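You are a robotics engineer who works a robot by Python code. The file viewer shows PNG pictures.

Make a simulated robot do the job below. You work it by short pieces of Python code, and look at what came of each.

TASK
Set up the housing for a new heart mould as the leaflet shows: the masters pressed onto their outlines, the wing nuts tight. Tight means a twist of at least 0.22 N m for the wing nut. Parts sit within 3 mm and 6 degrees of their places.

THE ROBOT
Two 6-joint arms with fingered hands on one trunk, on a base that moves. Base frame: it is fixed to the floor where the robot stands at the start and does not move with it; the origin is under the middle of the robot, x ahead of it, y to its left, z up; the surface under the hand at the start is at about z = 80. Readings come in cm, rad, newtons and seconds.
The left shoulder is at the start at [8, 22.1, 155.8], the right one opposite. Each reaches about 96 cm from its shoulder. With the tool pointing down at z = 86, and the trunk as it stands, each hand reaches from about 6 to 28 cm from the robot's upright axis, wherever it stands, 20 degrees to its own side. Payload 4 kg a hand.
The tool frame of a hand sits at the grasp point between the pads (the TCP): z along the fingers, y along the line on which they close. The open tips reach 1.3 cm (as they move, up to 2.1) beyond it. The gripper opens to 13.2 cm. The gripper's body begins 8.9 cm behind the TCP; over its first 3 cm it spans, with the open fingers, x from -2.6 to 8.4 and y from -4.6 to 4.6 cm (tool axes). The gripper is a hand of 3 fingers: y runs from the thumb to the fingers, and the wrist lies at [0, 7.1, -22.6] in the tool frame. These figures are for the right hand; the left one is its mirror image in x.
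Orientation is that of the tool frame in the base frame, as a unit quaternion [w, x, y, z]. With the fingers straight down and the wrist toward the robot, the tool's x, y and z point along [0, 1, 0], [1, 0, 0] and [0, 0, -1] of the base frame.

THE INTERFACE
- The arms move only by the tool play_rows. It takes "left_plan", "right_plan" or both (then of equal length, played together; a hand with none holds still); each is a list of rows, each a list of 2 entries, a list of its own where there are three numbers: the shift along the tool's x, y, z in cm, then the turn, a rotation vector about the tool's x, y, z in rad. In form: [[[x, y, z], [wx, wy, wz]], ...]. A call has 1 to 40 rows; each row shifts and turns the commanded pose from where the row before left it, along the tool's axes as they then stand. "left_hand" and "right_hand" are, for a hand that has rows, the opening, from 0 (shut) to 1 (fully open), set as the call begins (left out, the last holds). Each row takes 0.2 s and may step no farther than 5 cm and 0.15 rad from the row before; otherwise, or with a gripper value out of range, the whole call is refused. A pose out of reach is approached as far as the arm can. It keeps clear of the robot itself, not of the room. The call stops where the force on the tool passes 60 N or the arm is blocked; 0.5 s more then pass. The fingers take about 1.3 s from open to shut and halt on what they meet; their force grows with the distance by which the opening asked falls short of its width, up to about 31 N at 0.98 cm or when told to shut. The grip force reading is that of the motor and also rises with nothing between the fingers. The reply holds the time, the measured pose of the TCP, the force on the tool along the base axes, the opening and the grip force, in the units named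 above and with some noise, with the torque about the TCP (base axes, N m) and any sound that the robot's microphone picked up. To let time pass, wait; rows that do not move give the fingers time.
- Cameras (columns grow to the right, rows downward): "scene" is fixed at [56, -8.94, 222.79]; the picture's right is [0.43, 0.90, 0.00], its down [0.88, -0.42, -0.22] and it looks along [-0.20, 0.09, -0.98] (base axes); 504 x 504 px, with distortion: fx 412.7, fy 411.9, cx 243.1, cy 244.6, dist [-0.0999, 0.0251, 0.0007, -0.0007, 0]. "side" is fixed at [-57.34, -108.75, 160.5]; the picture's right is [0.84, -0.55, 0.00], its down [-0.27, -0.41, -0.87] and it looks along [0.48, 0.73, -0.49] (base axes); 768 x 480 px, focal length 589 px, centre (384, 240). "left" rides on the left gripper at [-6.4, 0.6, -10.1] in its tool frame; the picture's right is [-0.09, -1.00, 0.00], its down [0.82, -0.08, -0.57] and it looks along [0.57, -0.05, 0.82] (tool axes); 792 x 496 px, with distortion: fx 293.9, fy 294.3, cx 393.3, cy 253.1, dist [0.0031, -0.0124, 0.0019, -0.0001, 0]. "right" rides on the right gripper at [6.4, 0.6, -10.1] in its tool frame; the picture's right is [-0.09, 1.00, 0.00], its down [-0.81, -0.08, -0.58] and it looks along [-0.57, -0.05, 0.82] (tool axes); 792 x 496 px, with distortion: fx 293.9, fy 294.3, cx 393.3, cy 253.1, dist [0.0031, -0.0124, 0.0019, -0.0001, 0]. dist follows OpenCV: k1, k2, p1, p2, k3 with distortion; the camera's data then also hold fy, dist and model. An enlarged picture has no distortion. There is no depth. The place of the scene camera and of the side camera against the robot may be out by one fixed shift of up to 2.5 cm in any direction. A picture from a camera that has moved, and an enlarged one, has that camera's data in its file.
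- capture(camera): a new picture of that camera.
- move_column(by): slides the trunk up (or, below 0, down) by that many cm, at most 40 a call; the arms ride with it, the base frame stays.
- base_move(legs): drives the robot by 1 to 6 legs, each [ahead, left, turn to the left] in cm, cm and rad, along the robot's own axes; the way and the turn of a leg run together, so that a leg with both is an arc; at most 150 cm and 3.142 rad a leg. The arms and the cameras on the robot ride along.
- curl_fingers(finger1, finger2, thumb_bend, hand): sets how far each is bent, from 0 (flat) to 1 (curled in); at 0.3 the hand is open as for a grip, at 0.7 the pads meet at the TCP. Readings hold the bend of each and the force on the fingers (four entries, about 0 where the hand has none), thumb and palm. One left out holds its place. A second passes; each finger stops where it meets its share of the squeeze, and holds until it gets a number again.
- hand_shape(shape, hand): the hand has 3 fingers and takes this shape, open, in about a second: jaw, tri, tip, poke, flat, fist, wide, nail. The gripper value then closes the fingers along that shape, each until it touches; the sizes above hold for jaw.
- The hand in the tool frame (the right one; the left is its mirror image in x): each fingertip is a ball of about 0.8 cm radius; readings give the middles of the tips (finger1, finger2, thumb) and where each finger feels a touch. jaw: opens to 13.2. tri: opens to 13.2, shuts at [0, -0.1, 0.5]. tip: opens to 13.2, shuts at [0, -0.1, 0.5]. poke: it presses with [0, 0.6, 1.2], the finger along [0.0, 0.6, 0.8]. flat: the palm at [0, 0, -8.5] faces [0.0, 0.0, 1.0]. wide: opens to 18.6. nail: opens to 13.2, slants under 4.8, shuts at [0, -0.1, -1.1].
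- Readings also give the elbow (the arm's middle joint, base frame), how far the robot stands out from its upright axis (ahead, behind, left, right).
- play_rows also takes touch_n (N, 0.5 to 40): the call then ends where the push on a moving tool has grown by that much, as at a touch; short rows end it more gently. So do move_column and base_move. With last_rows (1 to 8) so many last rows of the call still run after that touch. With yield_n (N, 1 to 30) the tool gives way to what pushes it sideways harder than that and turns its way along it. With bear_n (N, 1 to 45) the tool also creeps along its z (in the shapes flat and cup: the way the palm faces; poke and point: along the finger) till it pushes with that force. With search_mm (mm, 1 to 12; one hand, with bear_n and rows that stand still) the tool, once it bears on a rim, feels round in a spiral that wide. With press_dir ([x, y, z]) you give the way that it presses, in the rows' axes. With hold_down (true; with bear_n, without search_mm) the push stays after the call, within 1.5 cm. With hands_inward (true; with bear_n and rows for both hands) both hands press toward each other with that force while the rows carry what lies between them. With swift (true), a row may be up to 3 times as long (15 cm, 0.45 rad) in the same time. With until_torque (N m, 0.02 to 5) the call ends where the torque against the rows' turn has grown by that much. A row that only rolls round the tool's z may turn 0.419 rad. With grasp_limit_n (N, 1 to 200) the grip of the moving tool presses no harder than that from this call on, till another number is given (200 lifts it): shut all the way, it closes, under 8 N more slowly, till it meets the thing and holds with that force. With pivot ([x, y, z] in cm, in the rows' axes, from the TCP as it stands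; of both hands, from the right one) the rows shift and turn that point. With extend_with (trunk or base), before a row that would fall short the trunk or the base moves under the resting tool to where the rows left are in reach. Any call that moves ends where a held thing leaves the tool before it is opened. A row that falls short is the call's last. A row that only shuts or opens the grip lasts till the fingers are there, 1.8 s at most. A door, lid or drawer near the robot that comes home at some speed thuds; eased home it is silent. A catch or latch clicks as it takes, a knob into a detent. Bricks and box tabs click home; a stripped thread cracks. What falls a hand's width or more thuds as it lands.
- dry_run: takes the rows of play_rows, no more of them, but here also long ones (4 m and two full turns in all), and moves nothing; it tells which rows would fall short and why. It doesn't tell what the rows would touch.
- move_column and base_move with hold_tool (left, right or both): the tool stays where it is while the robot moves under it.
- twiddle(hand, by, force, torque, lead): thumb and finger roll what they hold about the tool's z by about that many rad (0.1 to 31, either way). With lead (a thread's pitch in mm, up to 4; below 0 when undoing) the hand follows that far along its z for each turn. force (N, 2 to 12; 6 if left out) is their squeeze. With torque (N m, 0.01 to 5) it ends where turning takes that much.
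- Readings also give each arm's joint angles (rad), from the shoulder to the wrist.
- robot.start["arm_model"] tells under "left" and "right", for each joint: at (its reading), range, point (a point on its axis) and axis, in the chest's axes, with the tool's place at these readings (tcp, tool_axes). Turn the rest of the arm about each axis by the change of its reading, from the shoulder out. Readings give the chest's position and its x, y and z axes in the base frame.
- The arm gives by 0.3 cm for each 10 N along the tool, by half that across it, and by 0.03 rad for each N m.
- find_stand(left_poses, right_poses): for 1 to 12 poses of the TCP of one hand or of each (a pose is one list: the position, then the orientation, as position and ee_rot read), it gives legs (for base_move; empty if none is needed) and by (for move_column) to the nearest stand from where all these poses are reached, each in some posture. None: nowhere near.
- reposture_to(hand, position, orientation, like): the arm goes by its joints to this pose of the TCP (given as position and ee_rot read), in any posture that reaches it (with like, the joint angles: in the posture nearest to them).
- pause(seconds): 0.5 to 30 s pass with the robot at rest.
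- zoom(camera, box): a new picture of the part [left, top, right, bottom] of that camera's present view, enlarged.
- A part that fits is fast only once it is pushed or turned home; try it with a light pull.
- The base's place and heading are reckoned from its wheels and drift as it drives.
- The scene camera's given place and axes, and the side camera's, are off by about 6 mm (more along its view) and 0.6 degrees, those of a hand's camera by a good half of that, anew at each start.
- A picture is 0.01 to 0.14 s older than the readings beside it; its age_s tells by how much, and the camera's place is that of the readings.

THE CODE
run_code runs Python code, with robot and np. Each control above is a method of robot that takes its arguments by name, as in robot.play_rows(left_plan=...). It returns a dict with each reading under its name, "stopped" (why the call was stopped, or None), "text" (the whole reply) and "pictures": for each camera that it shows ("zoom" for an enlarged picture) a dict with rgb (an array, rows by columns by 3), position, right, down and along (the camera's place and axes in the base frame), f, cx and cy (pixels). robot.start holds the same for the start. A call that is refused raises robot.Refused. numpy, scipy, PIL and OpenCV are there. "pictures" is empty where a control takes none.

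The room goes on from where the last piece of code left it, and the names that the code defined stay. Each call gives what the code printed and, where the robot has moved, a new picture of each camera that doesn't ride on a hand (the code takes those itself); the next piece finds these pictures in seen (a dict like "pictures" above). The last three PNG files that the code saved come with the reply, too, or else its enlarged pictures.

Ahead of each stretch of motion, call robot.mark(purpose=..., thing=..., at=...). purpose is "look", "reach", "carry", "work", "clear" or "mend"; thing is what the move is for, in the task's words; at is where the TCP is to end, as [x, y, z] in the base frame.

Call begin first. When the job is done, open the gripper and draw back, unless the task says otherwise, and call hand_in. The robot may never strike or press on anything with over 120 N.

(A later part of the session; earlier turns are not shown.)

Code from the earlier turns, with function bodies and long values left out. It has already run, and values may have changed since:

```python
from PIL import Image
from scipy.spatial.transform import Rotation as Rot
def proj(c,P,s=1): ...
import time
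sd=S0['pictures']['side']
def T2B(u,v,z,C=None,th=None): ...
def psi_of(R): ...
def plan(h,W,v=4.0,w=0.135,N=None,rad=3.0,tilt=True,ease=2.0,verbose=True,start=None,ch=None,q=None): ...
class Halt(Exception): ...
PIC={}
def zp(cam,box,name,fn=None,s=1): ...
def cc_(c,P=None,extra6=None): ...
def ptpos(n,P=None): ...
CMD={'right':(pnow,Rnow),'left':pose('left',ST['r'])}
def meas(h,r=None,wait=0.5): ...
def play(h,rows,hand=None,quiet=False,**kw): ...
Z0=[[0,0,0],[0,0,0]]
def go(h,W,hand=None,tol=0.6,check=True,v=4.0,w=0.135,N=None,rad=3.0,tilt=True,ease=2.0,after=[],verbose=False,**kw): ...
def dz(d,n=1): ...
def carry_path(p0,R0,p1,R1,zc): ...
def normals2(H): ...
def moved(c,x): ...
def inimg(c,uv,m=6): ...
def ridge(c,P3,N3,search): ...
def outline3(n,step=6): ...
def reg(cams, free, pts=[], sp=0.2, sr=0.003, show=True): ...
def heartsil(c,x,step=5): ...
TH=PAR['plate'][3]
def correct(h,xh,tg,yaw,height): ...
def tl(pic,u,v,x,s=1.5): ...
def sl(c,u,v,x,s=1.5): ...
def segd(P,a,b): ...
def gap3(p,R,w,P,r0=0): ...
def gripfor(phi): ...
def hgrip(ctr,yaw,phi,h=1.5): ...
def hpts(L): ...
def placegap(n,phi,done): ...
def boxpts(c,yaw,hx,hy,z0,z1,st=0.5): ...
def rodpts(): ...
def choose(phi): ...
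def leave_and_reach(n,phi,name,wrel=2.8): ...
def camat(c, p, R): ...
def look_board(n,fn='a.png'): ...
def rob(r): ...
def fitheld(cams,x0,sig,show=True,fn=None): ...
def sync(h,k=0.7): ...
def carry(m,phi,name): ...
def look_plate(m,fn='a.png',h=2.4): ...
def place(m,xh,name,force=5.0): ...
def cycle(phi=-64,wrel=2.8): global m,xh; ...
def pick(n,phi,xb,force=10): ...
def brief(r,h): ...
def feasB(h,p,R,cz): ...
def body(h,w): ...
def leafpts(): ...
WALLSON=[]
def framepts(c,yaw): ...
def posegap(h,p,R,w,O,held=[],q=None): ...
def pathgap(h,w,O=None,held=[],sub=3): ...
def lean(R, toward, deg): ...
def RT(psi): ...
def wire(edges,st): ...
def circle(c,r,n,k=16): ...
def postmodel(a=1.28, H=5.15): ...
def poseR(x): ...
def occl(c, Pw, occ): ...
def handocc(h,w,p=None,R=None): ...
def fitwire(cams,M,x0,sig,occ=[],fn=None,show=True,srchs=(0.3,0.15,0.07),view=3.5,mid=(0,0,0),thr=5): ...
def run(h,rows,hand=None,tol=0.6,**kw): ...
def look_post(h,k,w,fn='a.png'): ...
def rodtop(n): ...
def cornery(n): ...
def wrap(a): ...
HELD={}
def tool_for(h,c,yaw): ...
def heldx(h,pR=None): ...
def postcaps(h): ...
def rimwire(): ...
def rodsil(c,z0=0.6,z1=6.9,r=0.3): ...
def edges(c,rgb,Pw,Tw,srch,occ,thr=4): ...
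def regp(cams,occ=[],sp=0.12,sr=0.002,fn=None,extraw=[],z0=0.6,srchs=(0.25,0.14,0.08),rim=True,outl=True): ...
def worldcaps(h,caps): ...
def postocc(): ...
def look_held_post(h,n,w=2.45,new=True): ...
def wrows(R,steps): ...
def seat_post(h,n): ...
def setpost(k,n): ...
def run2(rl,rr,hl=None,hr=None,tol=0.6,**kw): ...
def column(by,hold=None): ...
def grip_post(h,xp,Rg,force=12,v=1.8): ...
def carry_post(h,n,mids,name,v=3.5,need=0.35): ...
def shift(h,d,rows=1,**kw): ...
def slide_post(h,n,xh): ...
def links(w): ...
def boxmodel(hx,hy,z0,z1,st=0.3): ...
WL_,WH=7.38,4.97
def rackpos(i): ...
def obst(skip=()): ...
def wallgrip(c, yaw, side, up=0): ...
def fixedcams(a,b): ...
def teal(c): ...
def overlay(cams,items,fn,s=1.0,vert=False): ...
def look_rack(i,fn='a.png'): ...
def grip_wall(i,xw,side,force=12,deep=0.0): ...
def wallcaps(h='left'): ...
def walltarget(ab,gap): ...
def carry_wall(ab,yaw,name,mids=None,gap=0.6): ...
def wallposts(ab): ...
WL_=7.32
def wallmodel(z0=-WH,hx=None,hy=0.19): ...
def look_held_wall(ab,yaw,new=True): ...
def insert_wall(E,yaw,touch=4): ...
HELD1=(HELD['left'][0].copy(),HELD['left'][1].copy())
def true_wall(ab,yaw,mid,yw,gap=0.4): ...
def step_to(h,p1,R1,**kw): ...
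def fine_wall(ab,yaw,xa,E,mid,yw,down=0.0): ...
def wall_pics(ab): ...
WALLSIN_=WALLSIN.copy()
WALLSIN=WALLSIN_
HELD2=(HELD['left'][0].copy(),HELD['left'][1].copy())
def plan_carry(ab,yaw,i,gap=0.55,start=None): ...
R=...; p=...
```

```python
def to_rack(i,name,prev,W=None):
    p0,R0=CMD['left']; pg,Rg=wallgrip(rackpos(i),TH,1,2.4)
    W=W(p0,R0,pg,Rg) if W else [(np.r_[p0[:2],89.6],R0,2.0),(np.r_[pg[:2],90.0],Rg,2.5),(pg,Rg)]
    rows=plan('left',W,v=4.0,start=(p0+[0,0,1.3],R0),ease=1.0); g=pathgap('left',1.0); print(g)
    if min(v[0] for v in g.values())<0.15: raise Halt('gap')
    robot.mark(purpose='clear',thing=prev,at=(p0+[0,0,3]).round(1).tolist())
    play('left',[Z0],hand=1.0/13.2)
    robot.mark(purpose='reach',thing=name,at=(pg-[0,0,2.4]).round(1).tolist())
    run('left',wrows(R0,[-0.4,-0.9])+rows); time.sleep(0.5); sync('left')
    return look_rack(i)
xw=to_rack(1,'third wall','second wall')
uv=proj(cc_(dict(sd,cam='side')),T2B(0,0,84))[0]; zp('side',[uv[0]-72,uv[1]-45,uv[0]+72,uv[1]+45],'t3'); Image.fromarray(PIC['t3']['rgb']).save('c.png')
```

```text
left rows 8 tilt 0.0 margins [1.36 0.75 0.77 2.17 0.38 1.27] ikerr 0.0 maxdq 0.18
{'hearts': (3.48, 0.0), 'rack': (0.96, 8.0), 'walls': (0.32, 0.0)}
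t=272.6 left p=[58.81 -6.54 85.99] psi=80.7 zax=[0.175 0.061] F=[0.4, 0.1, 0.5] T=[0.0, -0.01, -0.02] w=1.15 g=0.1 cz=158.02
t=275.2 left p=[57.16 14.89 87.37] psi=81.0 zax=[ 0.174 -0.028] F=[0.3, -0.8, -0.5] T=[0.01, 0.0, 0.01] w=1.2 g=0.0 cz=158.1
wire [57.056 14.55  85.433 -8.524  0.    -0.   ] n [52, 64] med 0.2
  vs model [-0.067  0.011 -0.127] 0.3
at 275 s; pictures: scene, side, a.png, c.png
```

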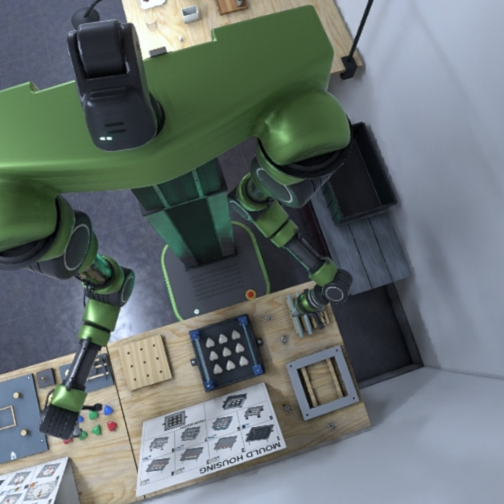

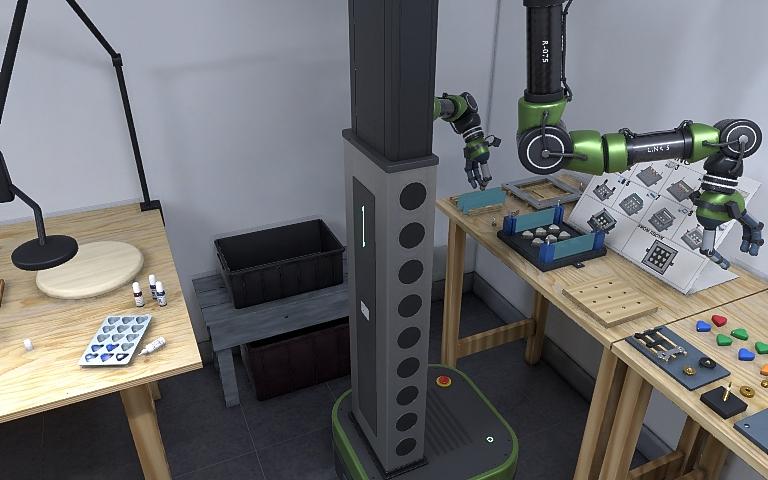

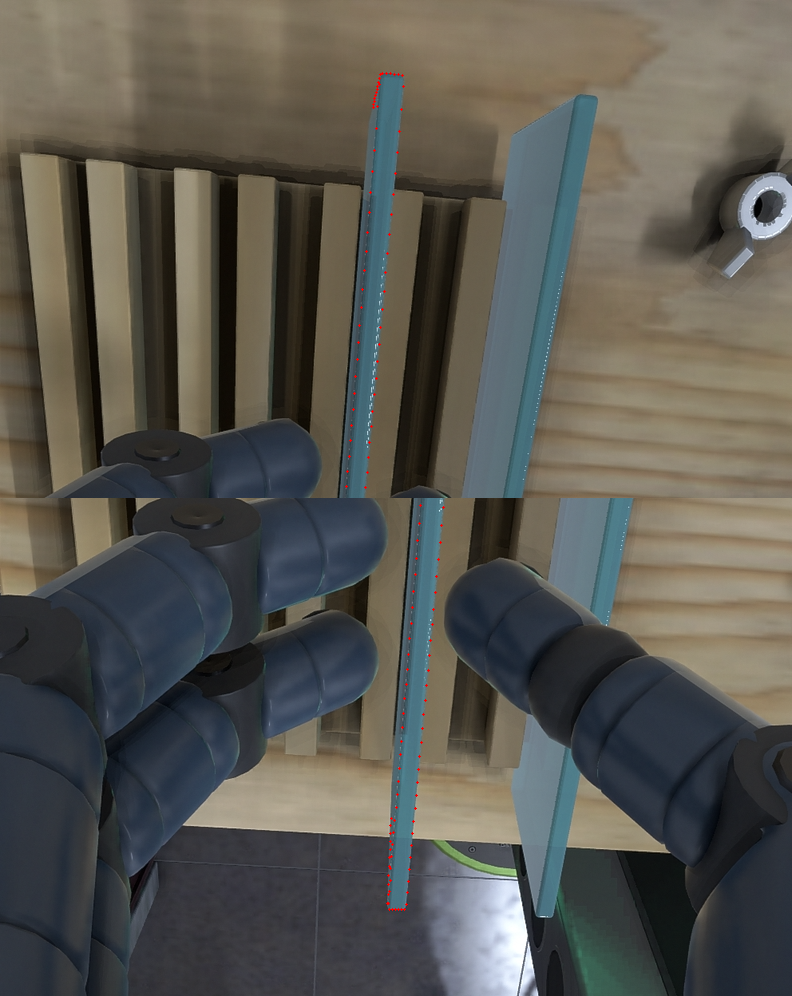

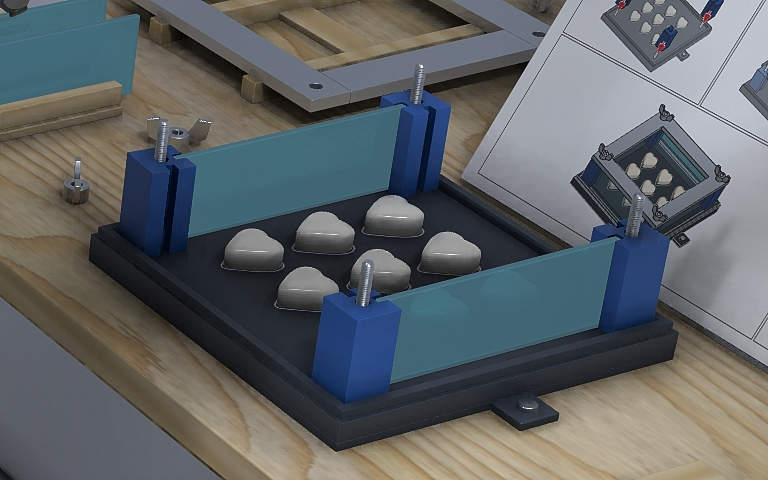

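```python
grip_wall(1,xw,1)
Mavg=Rot.from_matrix([HELD1[1],HELD2[1]]).mean().as_matrix()
t,M=HELD['left']; HELD['left']=(np.array([t[0],-0.03,t[2]-0.2]),Mavg)
def carry_wall2(ab,yaw,name,gap=0.5,run_=True):
    p0,R0=CMD['left']; p1,R1=tool_for('left',walltarget(ab,gap),yaw); zc=p1[2]-gap+2.35+1.0
    pm=T2B(ab[0]*4.5,1.5,zc)
    W=[(np.r_[p0[:2],zc-2.0],R0,2.0),(np.r_[p0[:2]*0.8+pm[:2]*0.2,zc],R0,3),(pm,R1,3),(p1+[0,0,0.8],R1,0.6),(p1,R1)]
    rows=plan('left',W,start=(p0+[0,0,1.5],R0),v=3.5); g=pathgap('left',0.3,held=wallcaps()); print(g)
    if min(v[0] for v in g.values())<0.3: raise Halt('gap')
    rows=wrows(R0,[-0.25,-0.5,-0.75])+rows
    if run_:
        robot.mark(purpose='carry',thing=name,at=(p1-[0,0,5+gap]).round(1).tolist())
        run('left',rows); time.sleep(0.6); sync('left')
carry_wall2((1,0),TH-90,'third wall',gap=0.6)
xa,E,mid,yw=look_held_wall((1,0),TH-90)
```

```text
t=277.2 left p=[56.83 14.47 85.22] psi=81.1 zax=[ 0.172 -0.025] F=[0.4, 0.2, 1.3] T=[0.03, 0.02, -0.01] w=1.2 g=0.0 cz=158.1
t=278.5 left p=[56.83 14.46 85.21] psi=81.1 zax=[ 0.172 -0.025] F=[-0.6, 1.1, -0.4] T=[0.03, -0.03, 0.03] w=0.29 g=11.9 cz=158.1
    [5.3, 5.4, 0.1, 0.0, 10.4, 0.1] [[-1.26, 0.15, 0.45], [1.05, 0.19, 0.44], [0.0, -0.24, 0.31]]
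left rows 17 tilt 5.3 margins [1.36 0.75 0.66 2.15 0.06 1.82] ikerr 0.0 maxdq 0.18
{'rods': (0.44, 16.0), 'post1': (0.6, 17.0), 'post2': (0.6, 17.0), 'rack': (1.22, 0.0), 'walls': (1.18, 17.0)}
t=283.1 left p=[ 65.32 -16.    91.91] psi=-8.2 zax=[ 0.032 -0.19 ] F=[-0.2, 0.4, -0.5] T=[0.0, -0.02, 0.01] w=0.16 g=12.3 cz=158.08
regp [-0.175 -0.289  0.256  0.001 -0.003 -0.005] n [53, 36, 193] med 0.65
wire [ 65.2   -16.393  92.287 -99.156  -0.007   0.019] n [40, 48, 144] med 0.4
  ends (along, across, height) [ 0.6   -0.303  0.626] [ 0.697 -0.366  0.764] lean 1.0 pitch 0.54 posts [array([0.02, 0.03, 1.07]), array([ 0.  , -0.06,  1.35])]
at 283 s; pictures: scene, side, a.png, c.png
```

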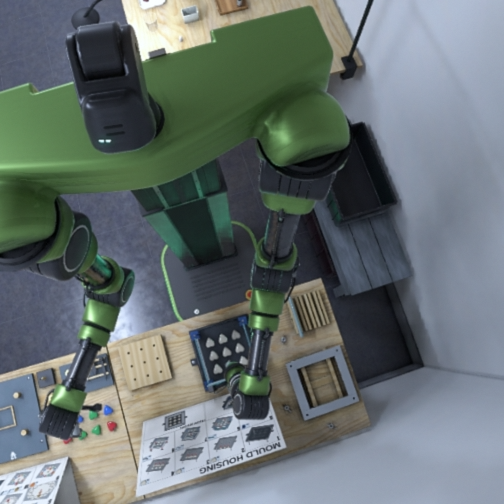

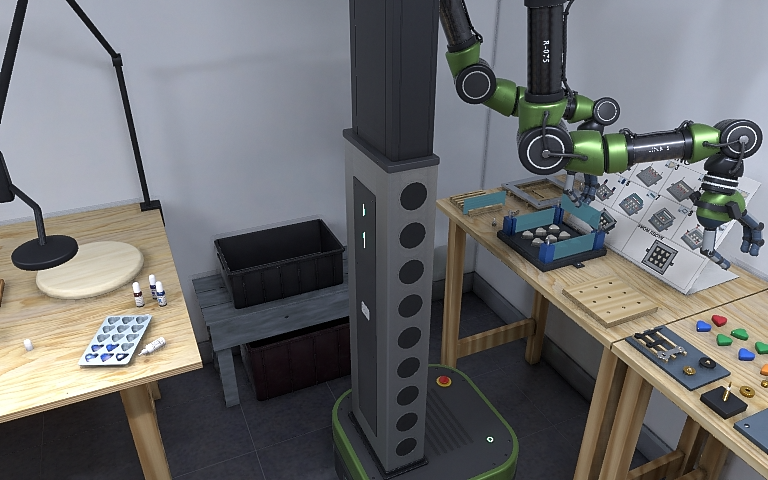

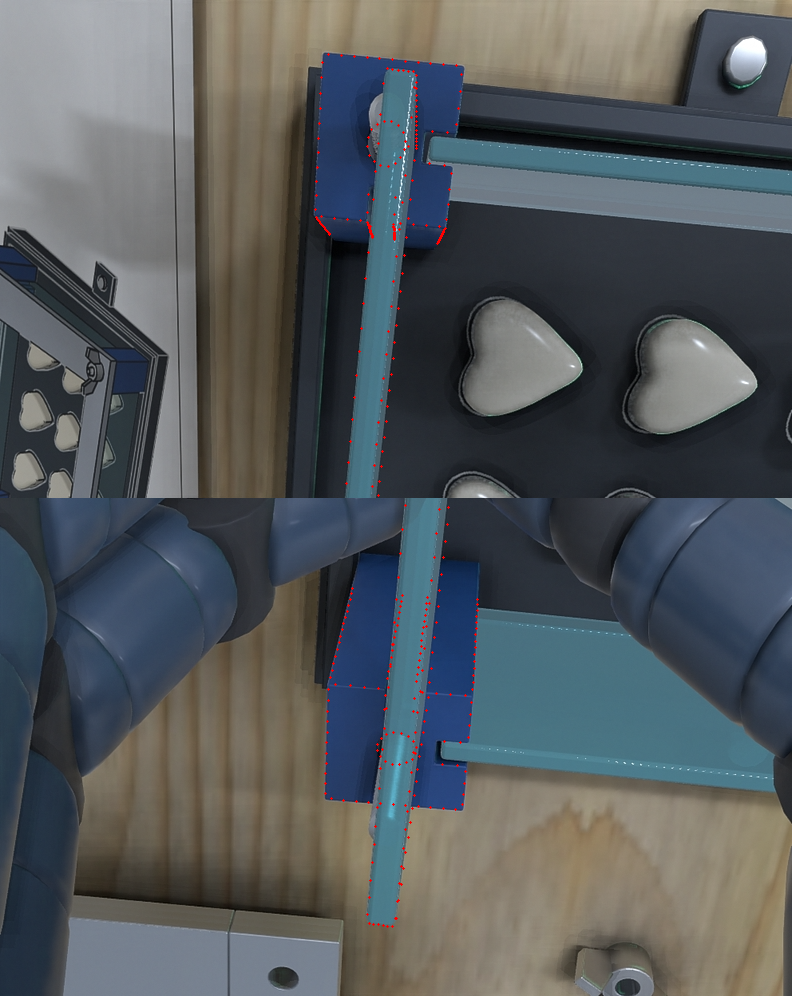

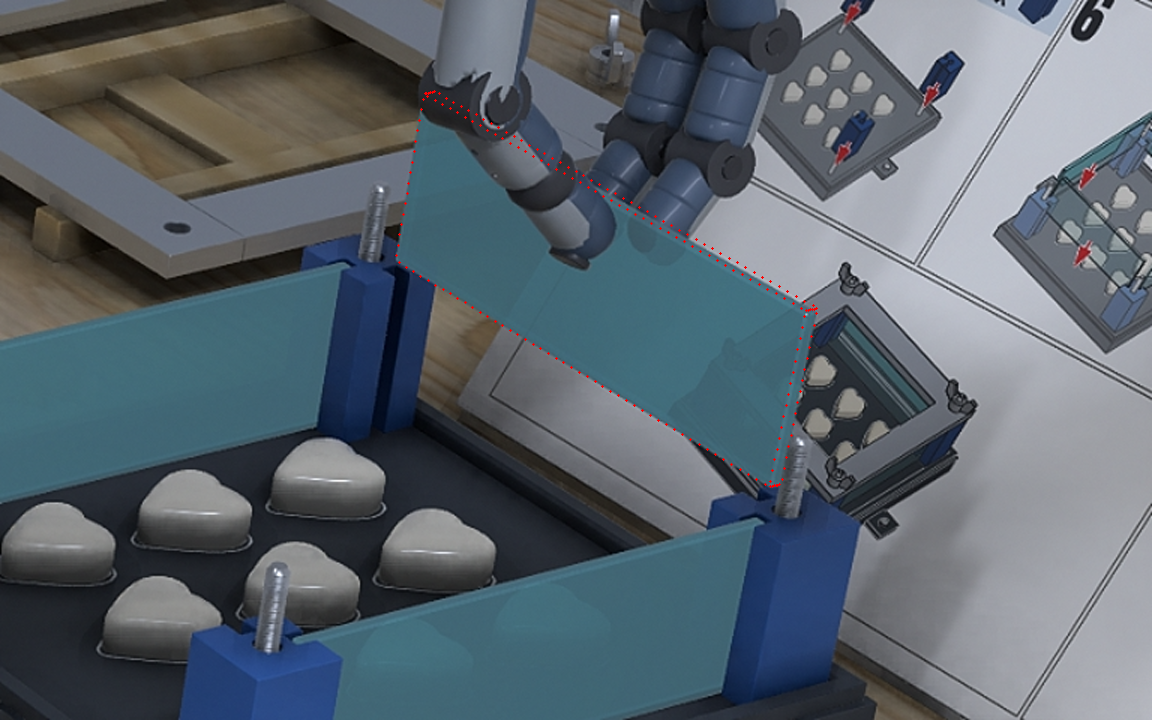

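```python
xa,E,mid,yw=true_wall((1,0),TH-90,mid,yw,gap=0.42)
```

```text
[ 0.344  0.56  -0.282] [ 0.381 -1.073  0.249]
t=284.1 left p=[ 65.63 -15.65  91.49] psi=-8.2 zax=[ 0.055 -0.186] F=[0.3, -0.1, 0.2] T=[-0.01, -0.04, -0.02] w=0.16 g=12.1 cz=158.08
regp [-0.189 -0.147  0.249  0.002 -0.002 -0.004] n [56, 44, 185] med 0.63
wire [ 65.579 -15.837  91.933 -99.068  -0.001  -0.002] n [40, 48, 144] med 0.36
  ends (along, across, height) [-0.049  0.062  0.338] [0.042 0.001 0.341] lean -0.13 pitch 0.02 posts [array([0.05, 0.03, 0.74]), array([ 0.01, -0.05,  1.71])]
at 284 s; pictures: scene, side, a.png, c.png
```

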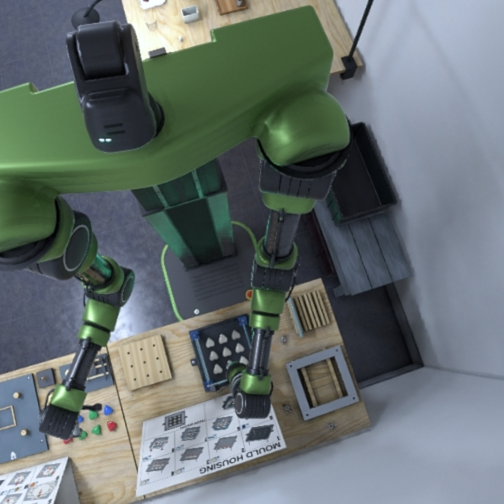

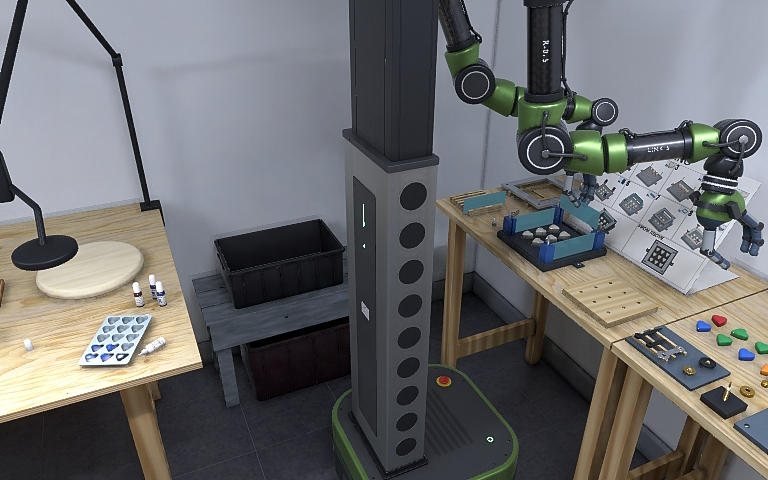

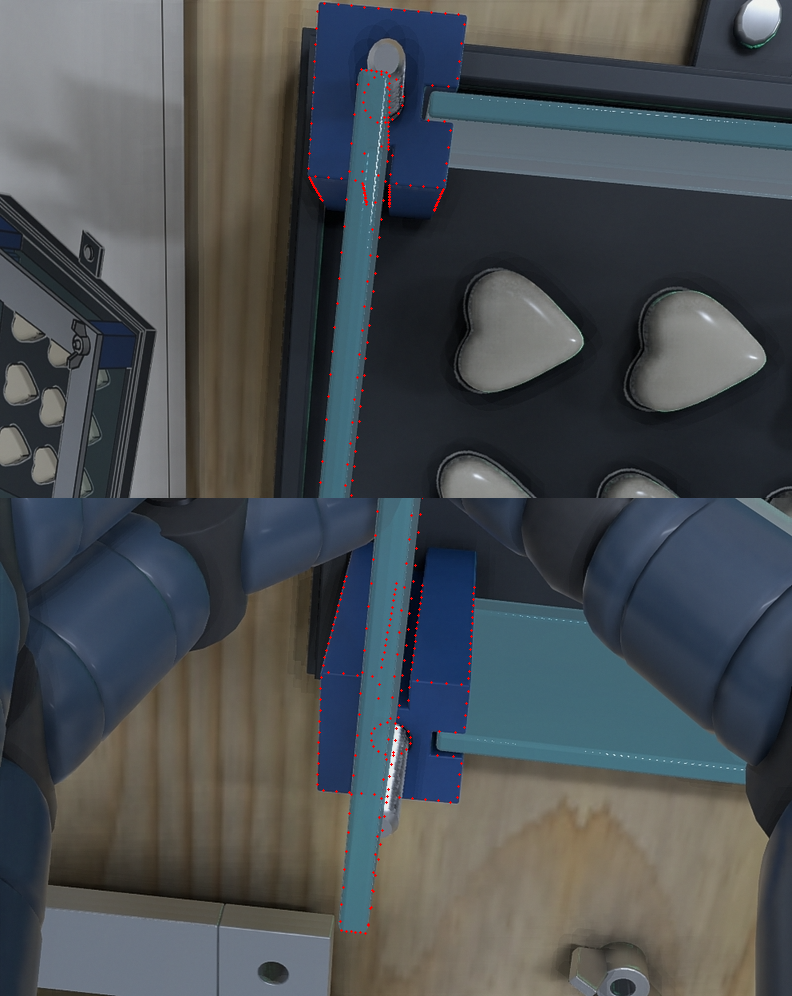

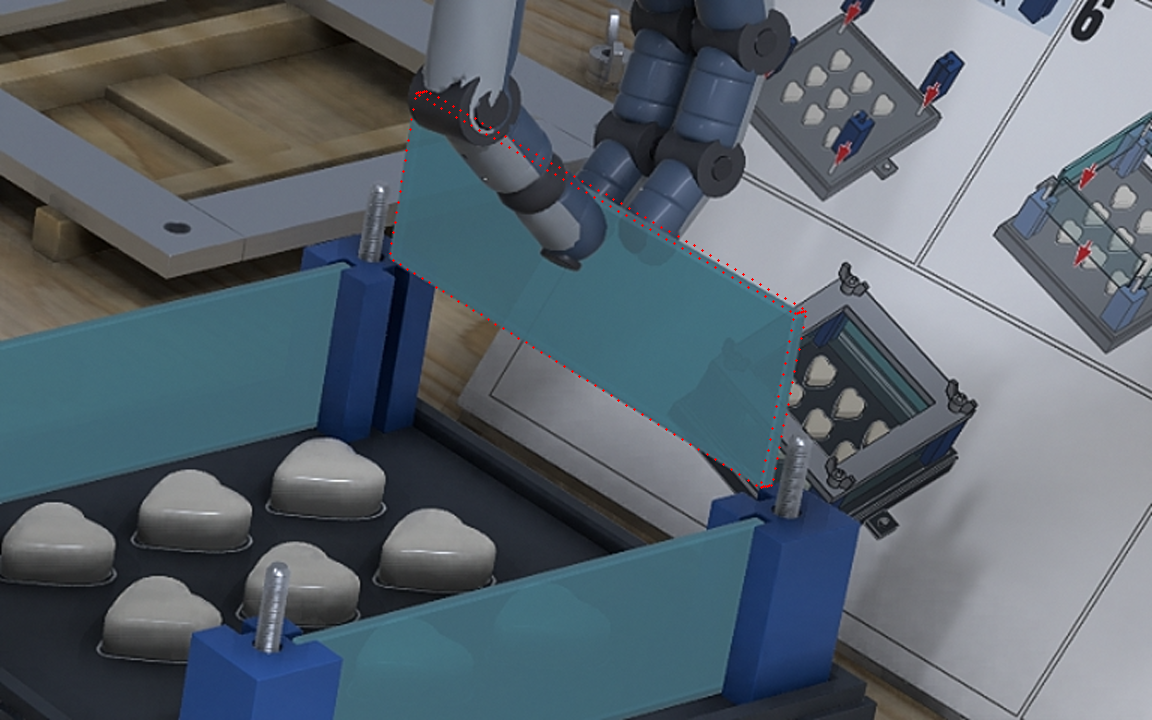

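```python
E2=E.copy(); E2[:,1]+=0.035
r=insert_wall(E2,TH-90); wall_pics((1,0))
```

```text
t=286.4 left p=[ 65.63 -15.54  90.83] psi=-8.2 zax=[ 0.055 -0.186] F=[-0.4, -2.2, 2.0] T=[0.0, 0.0, -0.03] w=0.16 g=11.4 cz=158.08
    ["stopped in row 9 (left hand): the force on the tool changed by as much as was asked; the commanded pose now lies on the row's line, as far along as the tool got"]
   went down 0.69 of 5.34 stopped in row 9 (left hand): the force on the tool changed by as much as was asked; the commanded pose now lies on the row's line, as far along as the tool got
at 286 s; pictures: scene, side, c.png, a.png
```

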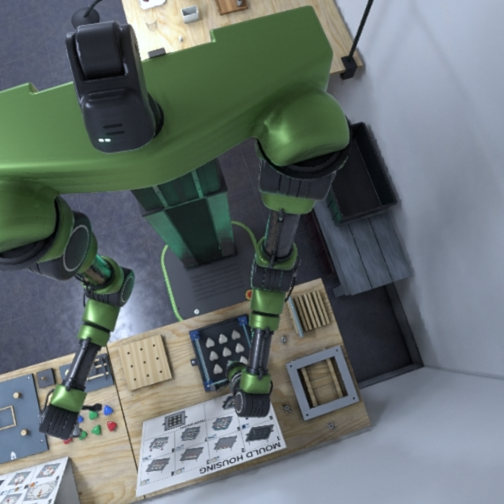

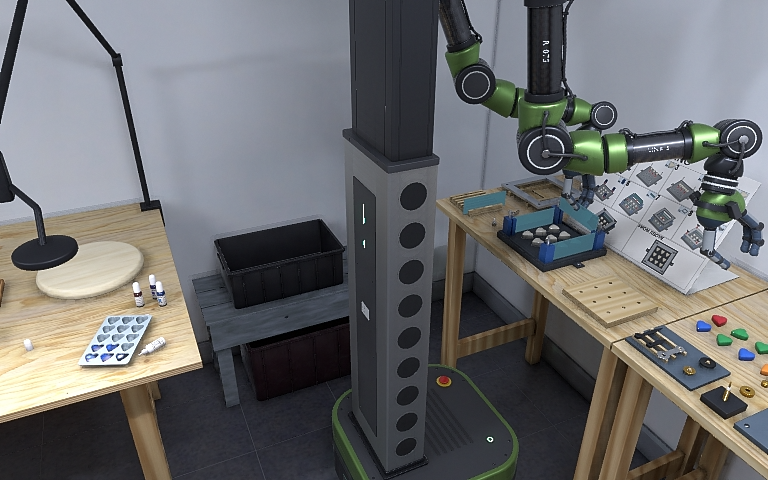

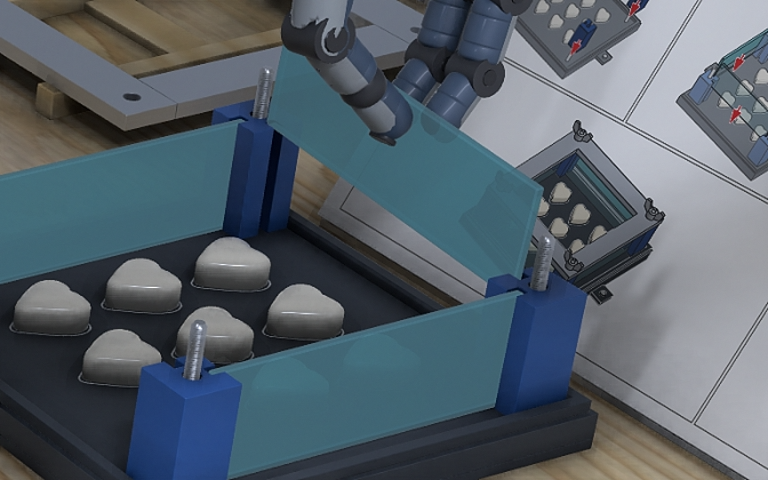

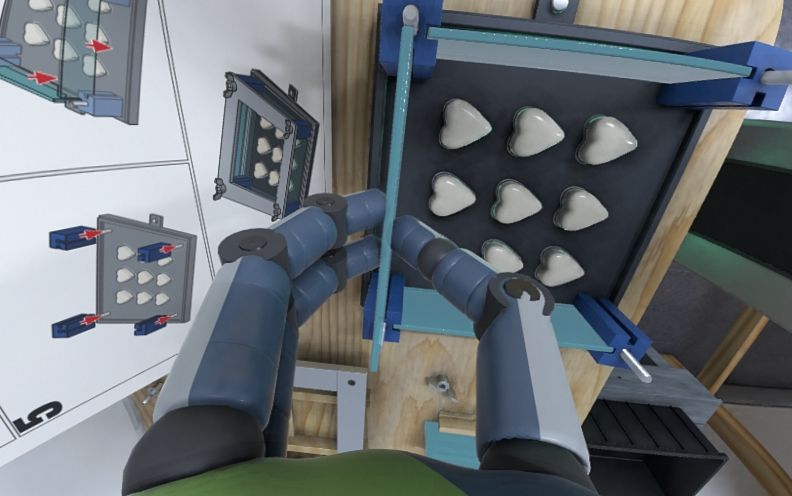

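```python
t,M=HELD['left']; p,R=CMD['left']
x0=heldx('left'); Q=Rot.from_rotvec(poseR(x0)[:,1]*np.radians(2.7)).as_matrix(); 
Rw=Q@poseR(x0); c=p+Q@(x0[:3]-p); HELD['left']=(R.T@(c-p),R.T@Rw)
xa,E,mid,yw=look_held_wall((1,0),TH-90)
b=ptpos(('rodbot',1,1))+[0,0,5]; uv=proj(cc_(dict(sd,cam='side')),b)[0]; zp('side',[uv[0]-16,uv[1]-10,uv[0]+16,uv[1]+10],'t4'); Image.fromarray(PIC['t4']['rgb']).save('b.png')
```

```text
regp [-0.114 -0.132 -0.017  0.002  0.001 -0.004] n [44, 43, 169] med 0.54
wire [ 65.503 -15.9    91.099 -98.945   0.065  -0.003] n [40, 40, 139] med 0.37
  ends (along, across, height) [-0.221 -0.023 -0.013] [-0.224 -0.069 -0.946] lean 0.37 pitch -3.68 posts [array([0.03, 0.02, 1.13]), array([-0.02,  0.01,  0.8 ])]
at 286 s; pictures: a.png, c.png, b.png
```

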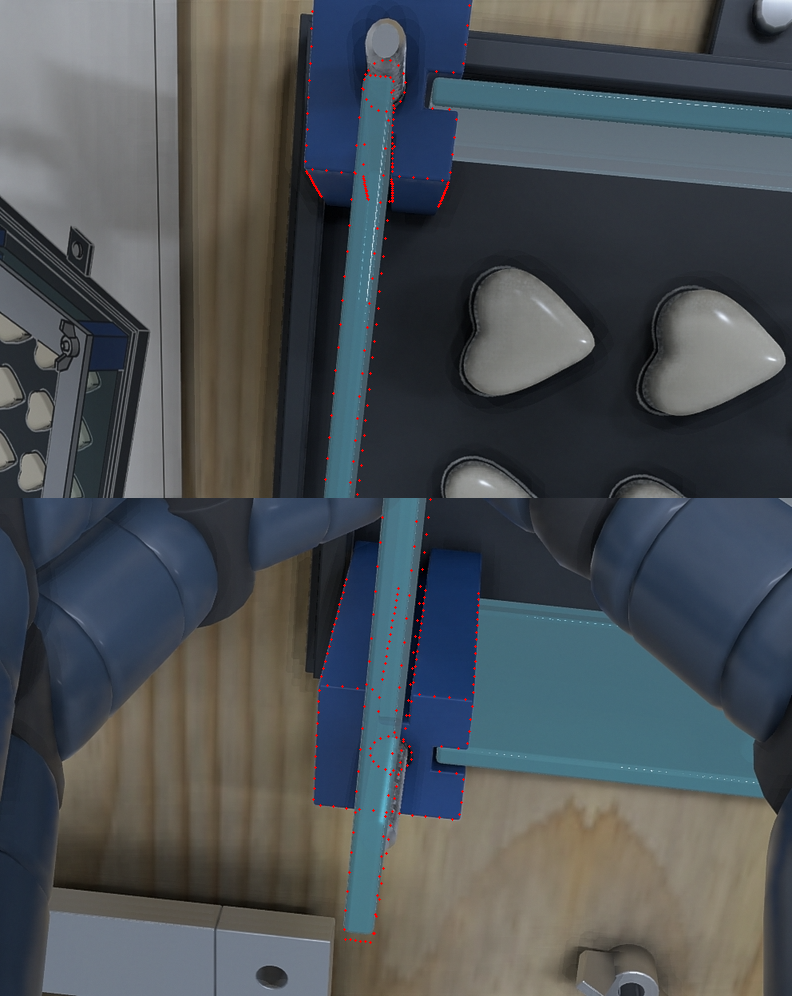

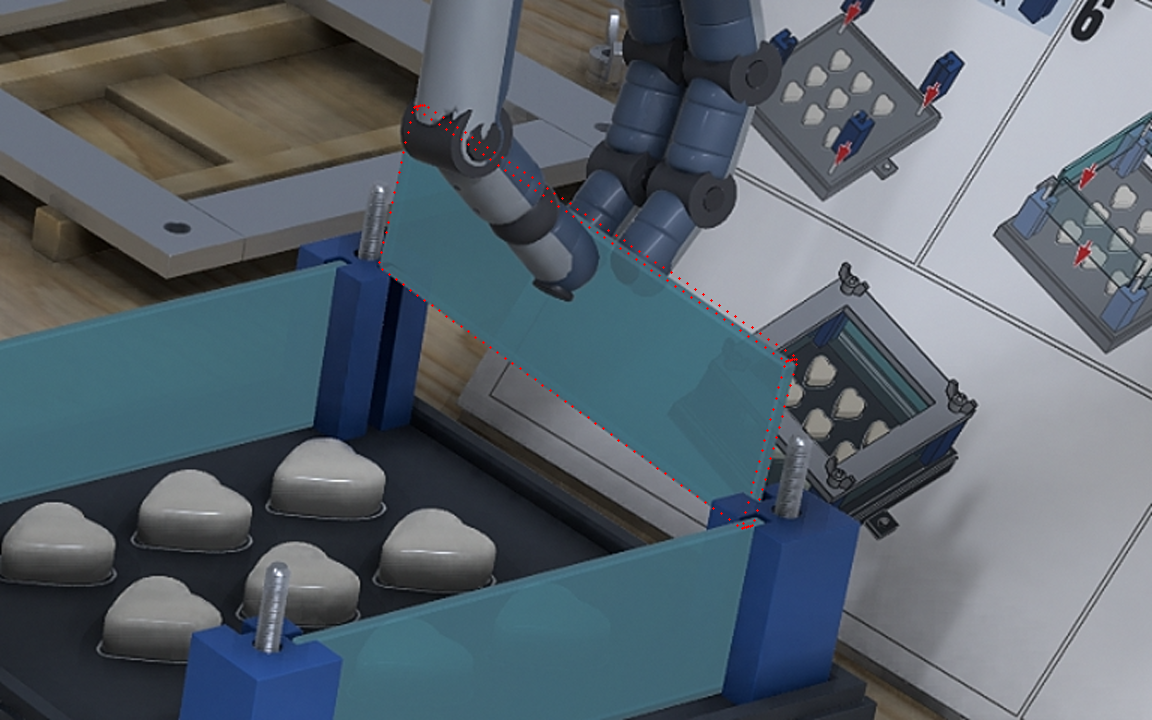

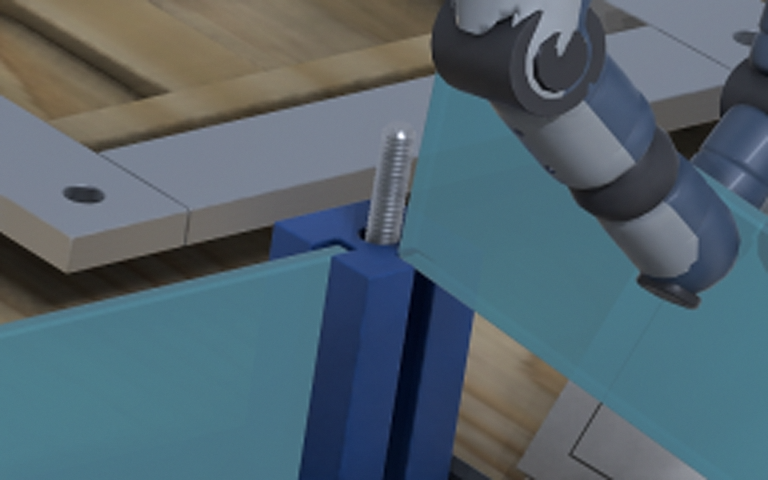

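```python
def wall_goal(xa,E,Et,yaw,lean_fix=0.0):
    # tool pose that moves the wall's two bottom corners from E to Et
    p,R=CMD['left']; ex=np.array([np.cos(np.radians(yaw)),np.sin(np.radians(yaw)),0]); ey=np.array([-ex[1],ex[0],0]); D=np.array(Et)-E
    rv=np.array([0,0,1.])*(D[1,1]-D[0,1])/(2*WL_)-ey*(D[1,2]-D[0,2])/(2*WL_)+ex*np.radians(lean_fix)
    Q=Rot.from_rotvec(rv).as_matrix(); b=xa[:3]+poseR(xa)@[0,0,-WH]; d=D.mean(0)
    return b+Q@(p-b)+ex*d[0]+ey*d[1]+[0,0,d[2]],Q@R
Et=np.array([[0.03,-0.04,0.15],[0.03,-0.06,-0.3]])
p1,R1=wall_goal(xa,E,Et,TH-90); print(p1-CMD['left'][0],np.degrees(Rot.from_matrix(R1@CMD['left'][1].T).as_rotvec()))
robot.mark(purpose='mend',thing='third wall',at=p1.round(1).tolist())
go('left',[(p1,R1)],N=3,tilt=False); time.sleep(0.4); sync('left')
xa,E,mid,yw=look_held_wall((1,0),TH-90)
zp('side',[uv[0]-16,uv[1]-10,uv[0]+16,uv[1]+10],'t4'); Image.fromarray(PIC['t4']['rgb']).save('b.png')
```

```text
[-0.019 -0.097  0.4  ] [-1.869  0.29   0.101]
t=287.3 left p=[ 65.66 -15.32  90.96] psi=-8.2 zax=[ 0.05  -0.211] F=[0.4, -0.3, 0.1] T=[0.05, -0.03, 0.01] w=0.21 g=11.6 cz=158.08
regp [-0.142 -0.092  0.106  0.003  0.001 -0.006] n [45, 36, 176] med 0.56
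wire [ 65.463 -15.696  91.465 -98.924   0.011   0.01 ] n [40, 45, 126] med 0.46
  ends (along, across, height) [-0.169 -0.105 -0.063] [-0.108 -0.111 -0.191] lean 0.65 pitch -0.52 posts [array([0.  , 0.04, 2.68]), array([-0.02, -0.01, -0.01])]
at 287 s; pictures: scene, side, a.png, c.png, b.png
```

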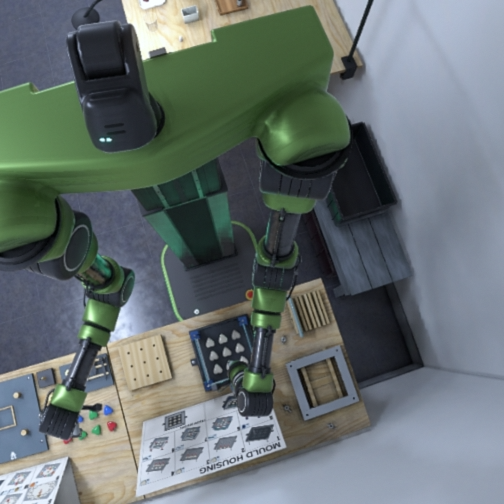

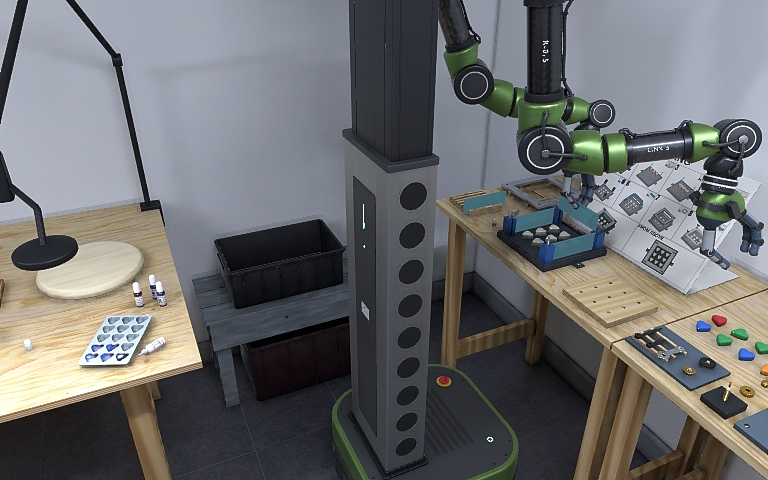

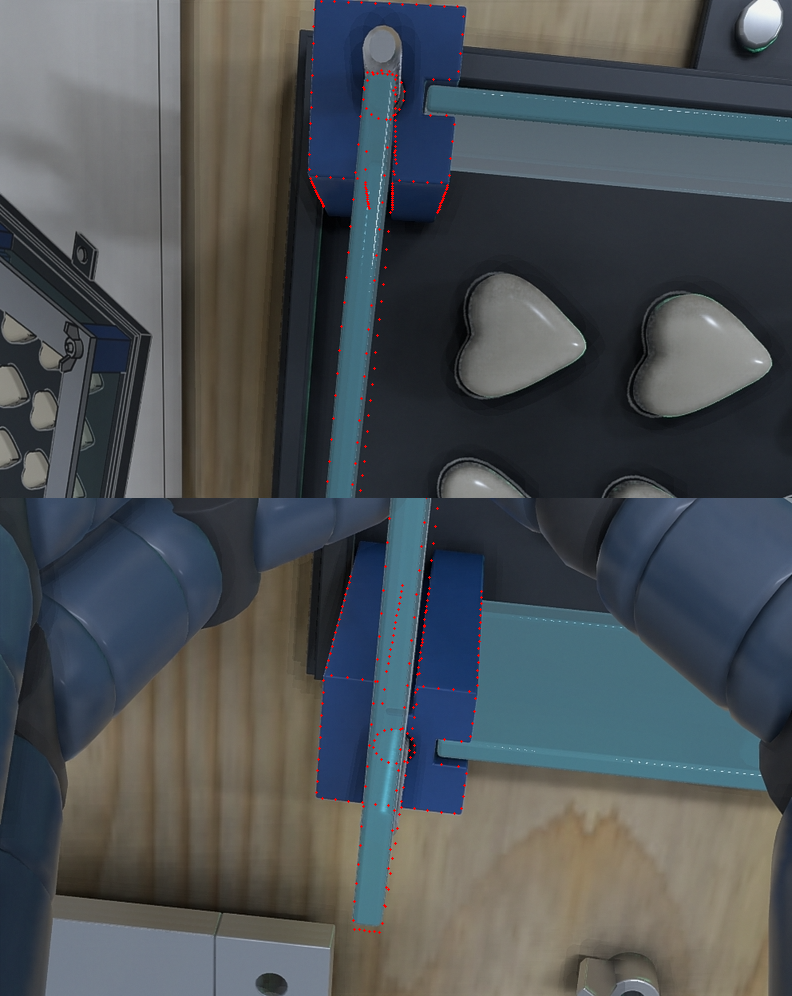

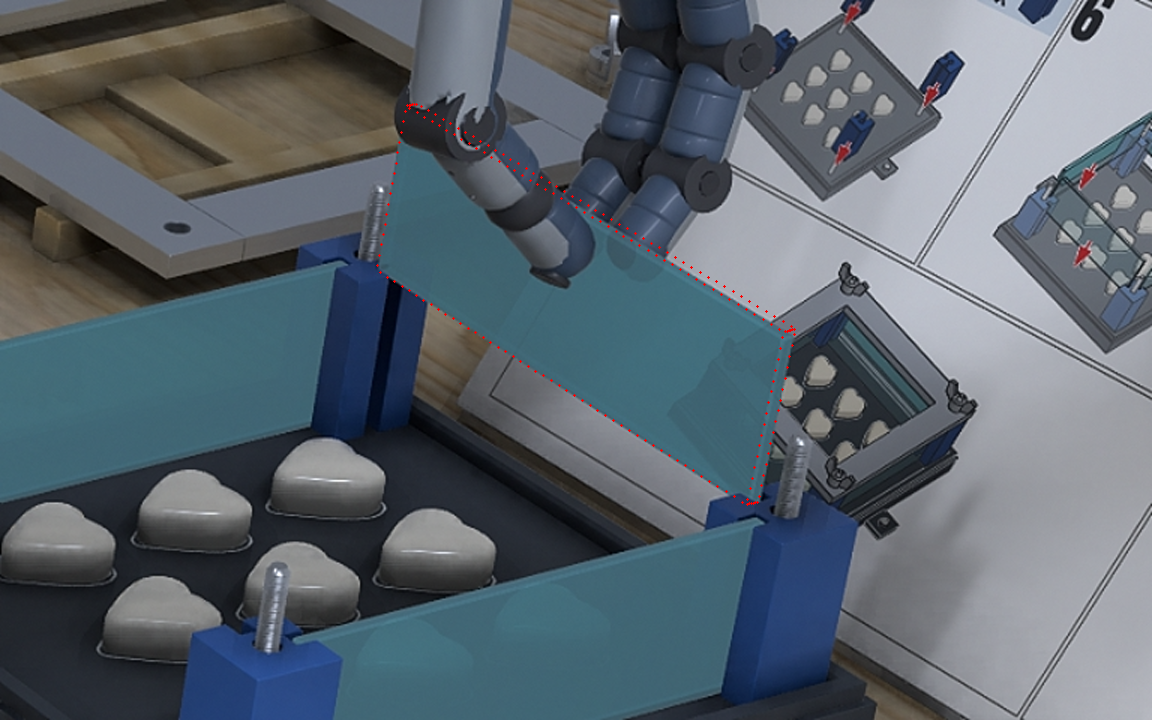

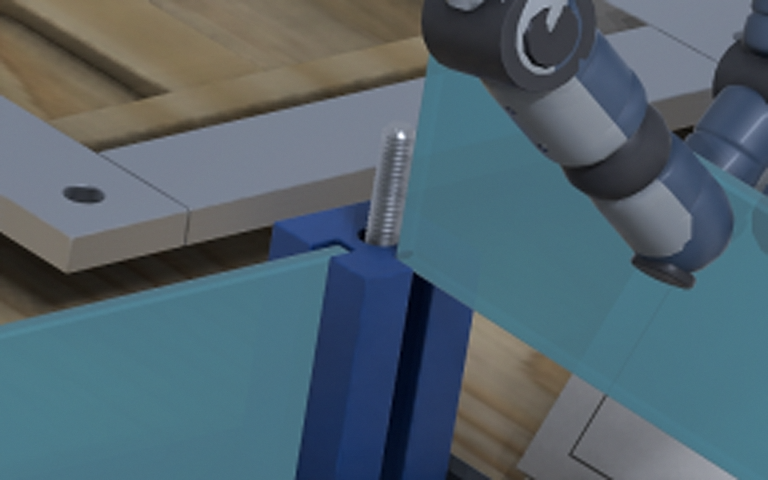

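```python
yaw=TH-90; ex=np.array([np.cos(np.radians(yaw)),np.sin(np.radians(yaw)),0]); ey=np.array([-ex[1],ex[0],0])
p,R=CMD['left']; d=ex*0.19+ey*0.02+[0,0,0.08]
st=[0.03,0.1,0.12,0.15,0.2,0.3,0.4]; rest=5.0-0.05-sum(st)-0.5; n=int(np.ceil(rest/0.48)); st+=[rest/n]*n+[0.25,0.15,0.12,0.12,0.1,0.1,0.1]
robot.mark(purpose='carry',thing='third wall',at=(p-[0,0,4.9]).round(1).tolist())
r=play('left',[[(R.T@d).tolist(),[0,0,0]]]+wrows(R,st),touch_n=3.5); print(p[2]-CMD['left'][0][2]); wall_pics((1,0))
```

```text
t=289.2 left p=[ 65.76 -15.57  90.86] psi=-8.3 zax=[ 0.048 -0.215] F=[0.9, 2.2, 1.2] T=[-0.03, 0.0, 0.02] w=0.23 g=12.3 cz=158.08
    ["stopped in row 7 (left hand): the force on the tool changed by as much as was asked; the commanded pose now lies on the row's line, as far along as the tool got"]
0.20412567834894446
at 289 s; pictures: scene, side, c.png, a.png
```

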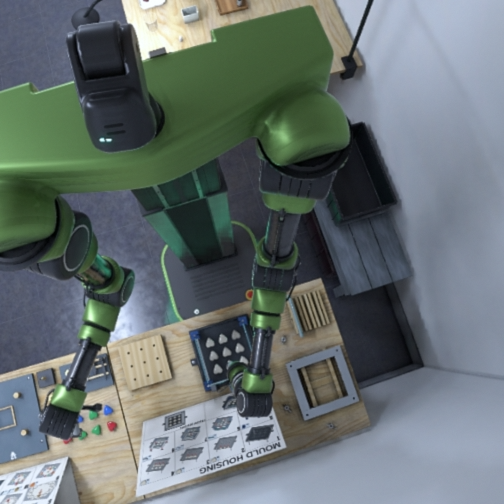

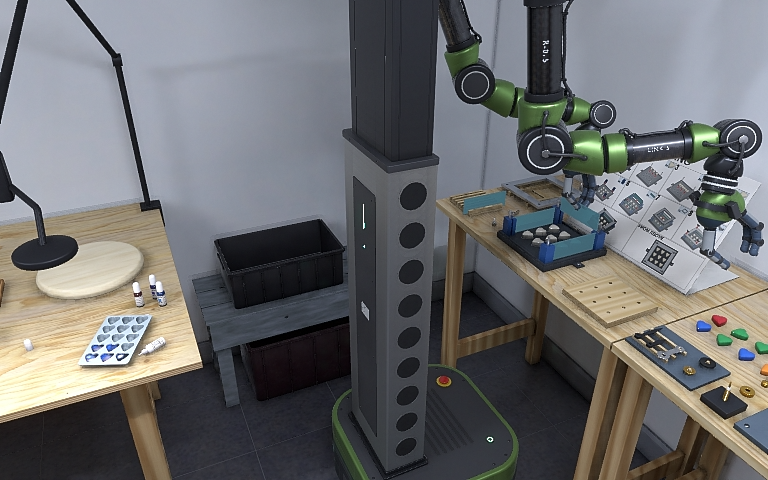

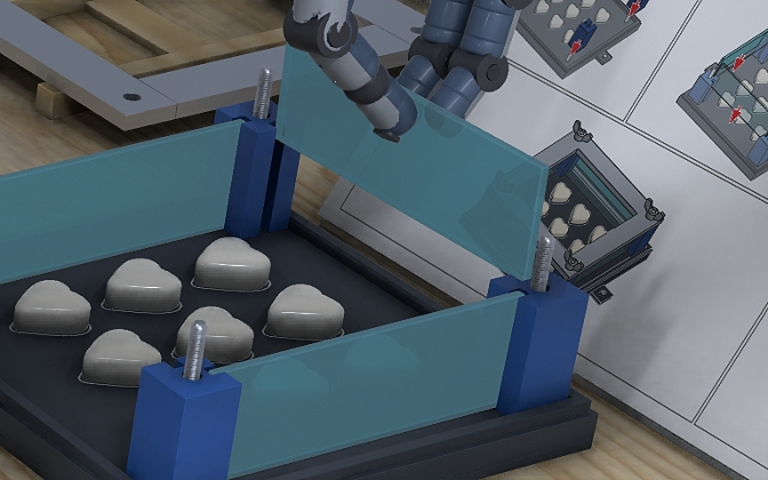

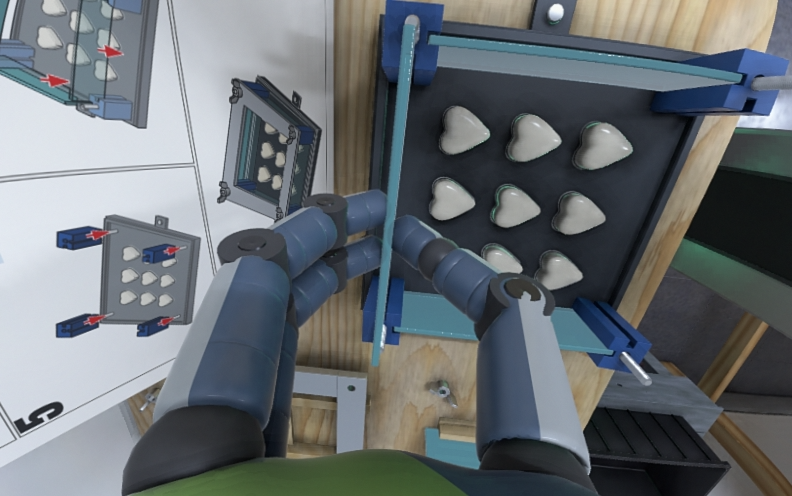

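```python
p,R=CMD['left']
x0=heldx('left'); Q=Rot.from_rotvec(poseR(x0)[:,1]*np.radians(-2.5)).as_matrix(); 
Rw=Q@poseR(x0); c=p+Q@(x0[:3]-p); HELD['left']=(R.T@(c-p),R.T@Rw)
xa,E,mid,yw=look_held_wall((1,0),TH-90)
ims=[]
for n in[(1,1),(1,-1)]:
    b=ptpos(('rodbot',)+n)+[0,0,5]; uv=proj(cc_(dict(sd,cam='side')),b)[0]; zp('side',[uv[0]-16,uv[1]-10,uv[0]+16,uv[1]+10],'t4'); ims.append(PIC['t4']['rgb'])
Image.fromarray(np.vstack(ims)).save('b.png')
Image.fromarray(np.vstack([PIC['t0']['rgb'],PIC['t1']['rgb']])).resize((1188,1488),Image.BICUBIC).save('a.png')
```

```text
regp [-0.085 -0.132  0.105  0.001  0.001 -0.002] n [47, 36, 167] med 0.55
wire [ 65.505 -15.839  91.208 -98.976  -0.036  -0.041] n [40, 45, 129] med 0.3
  ends (along, across, height) [ 0.177  0.228 -0.587] [ 0.195  0.208 -0.16 ] lean -2.66 pitch 1.69 posts [array([-0.  ,  0.02,  1.15]), array([-0.01,  0.01,  1.16])]
at 289 s; pictures: c.png, b.png, a.png
```

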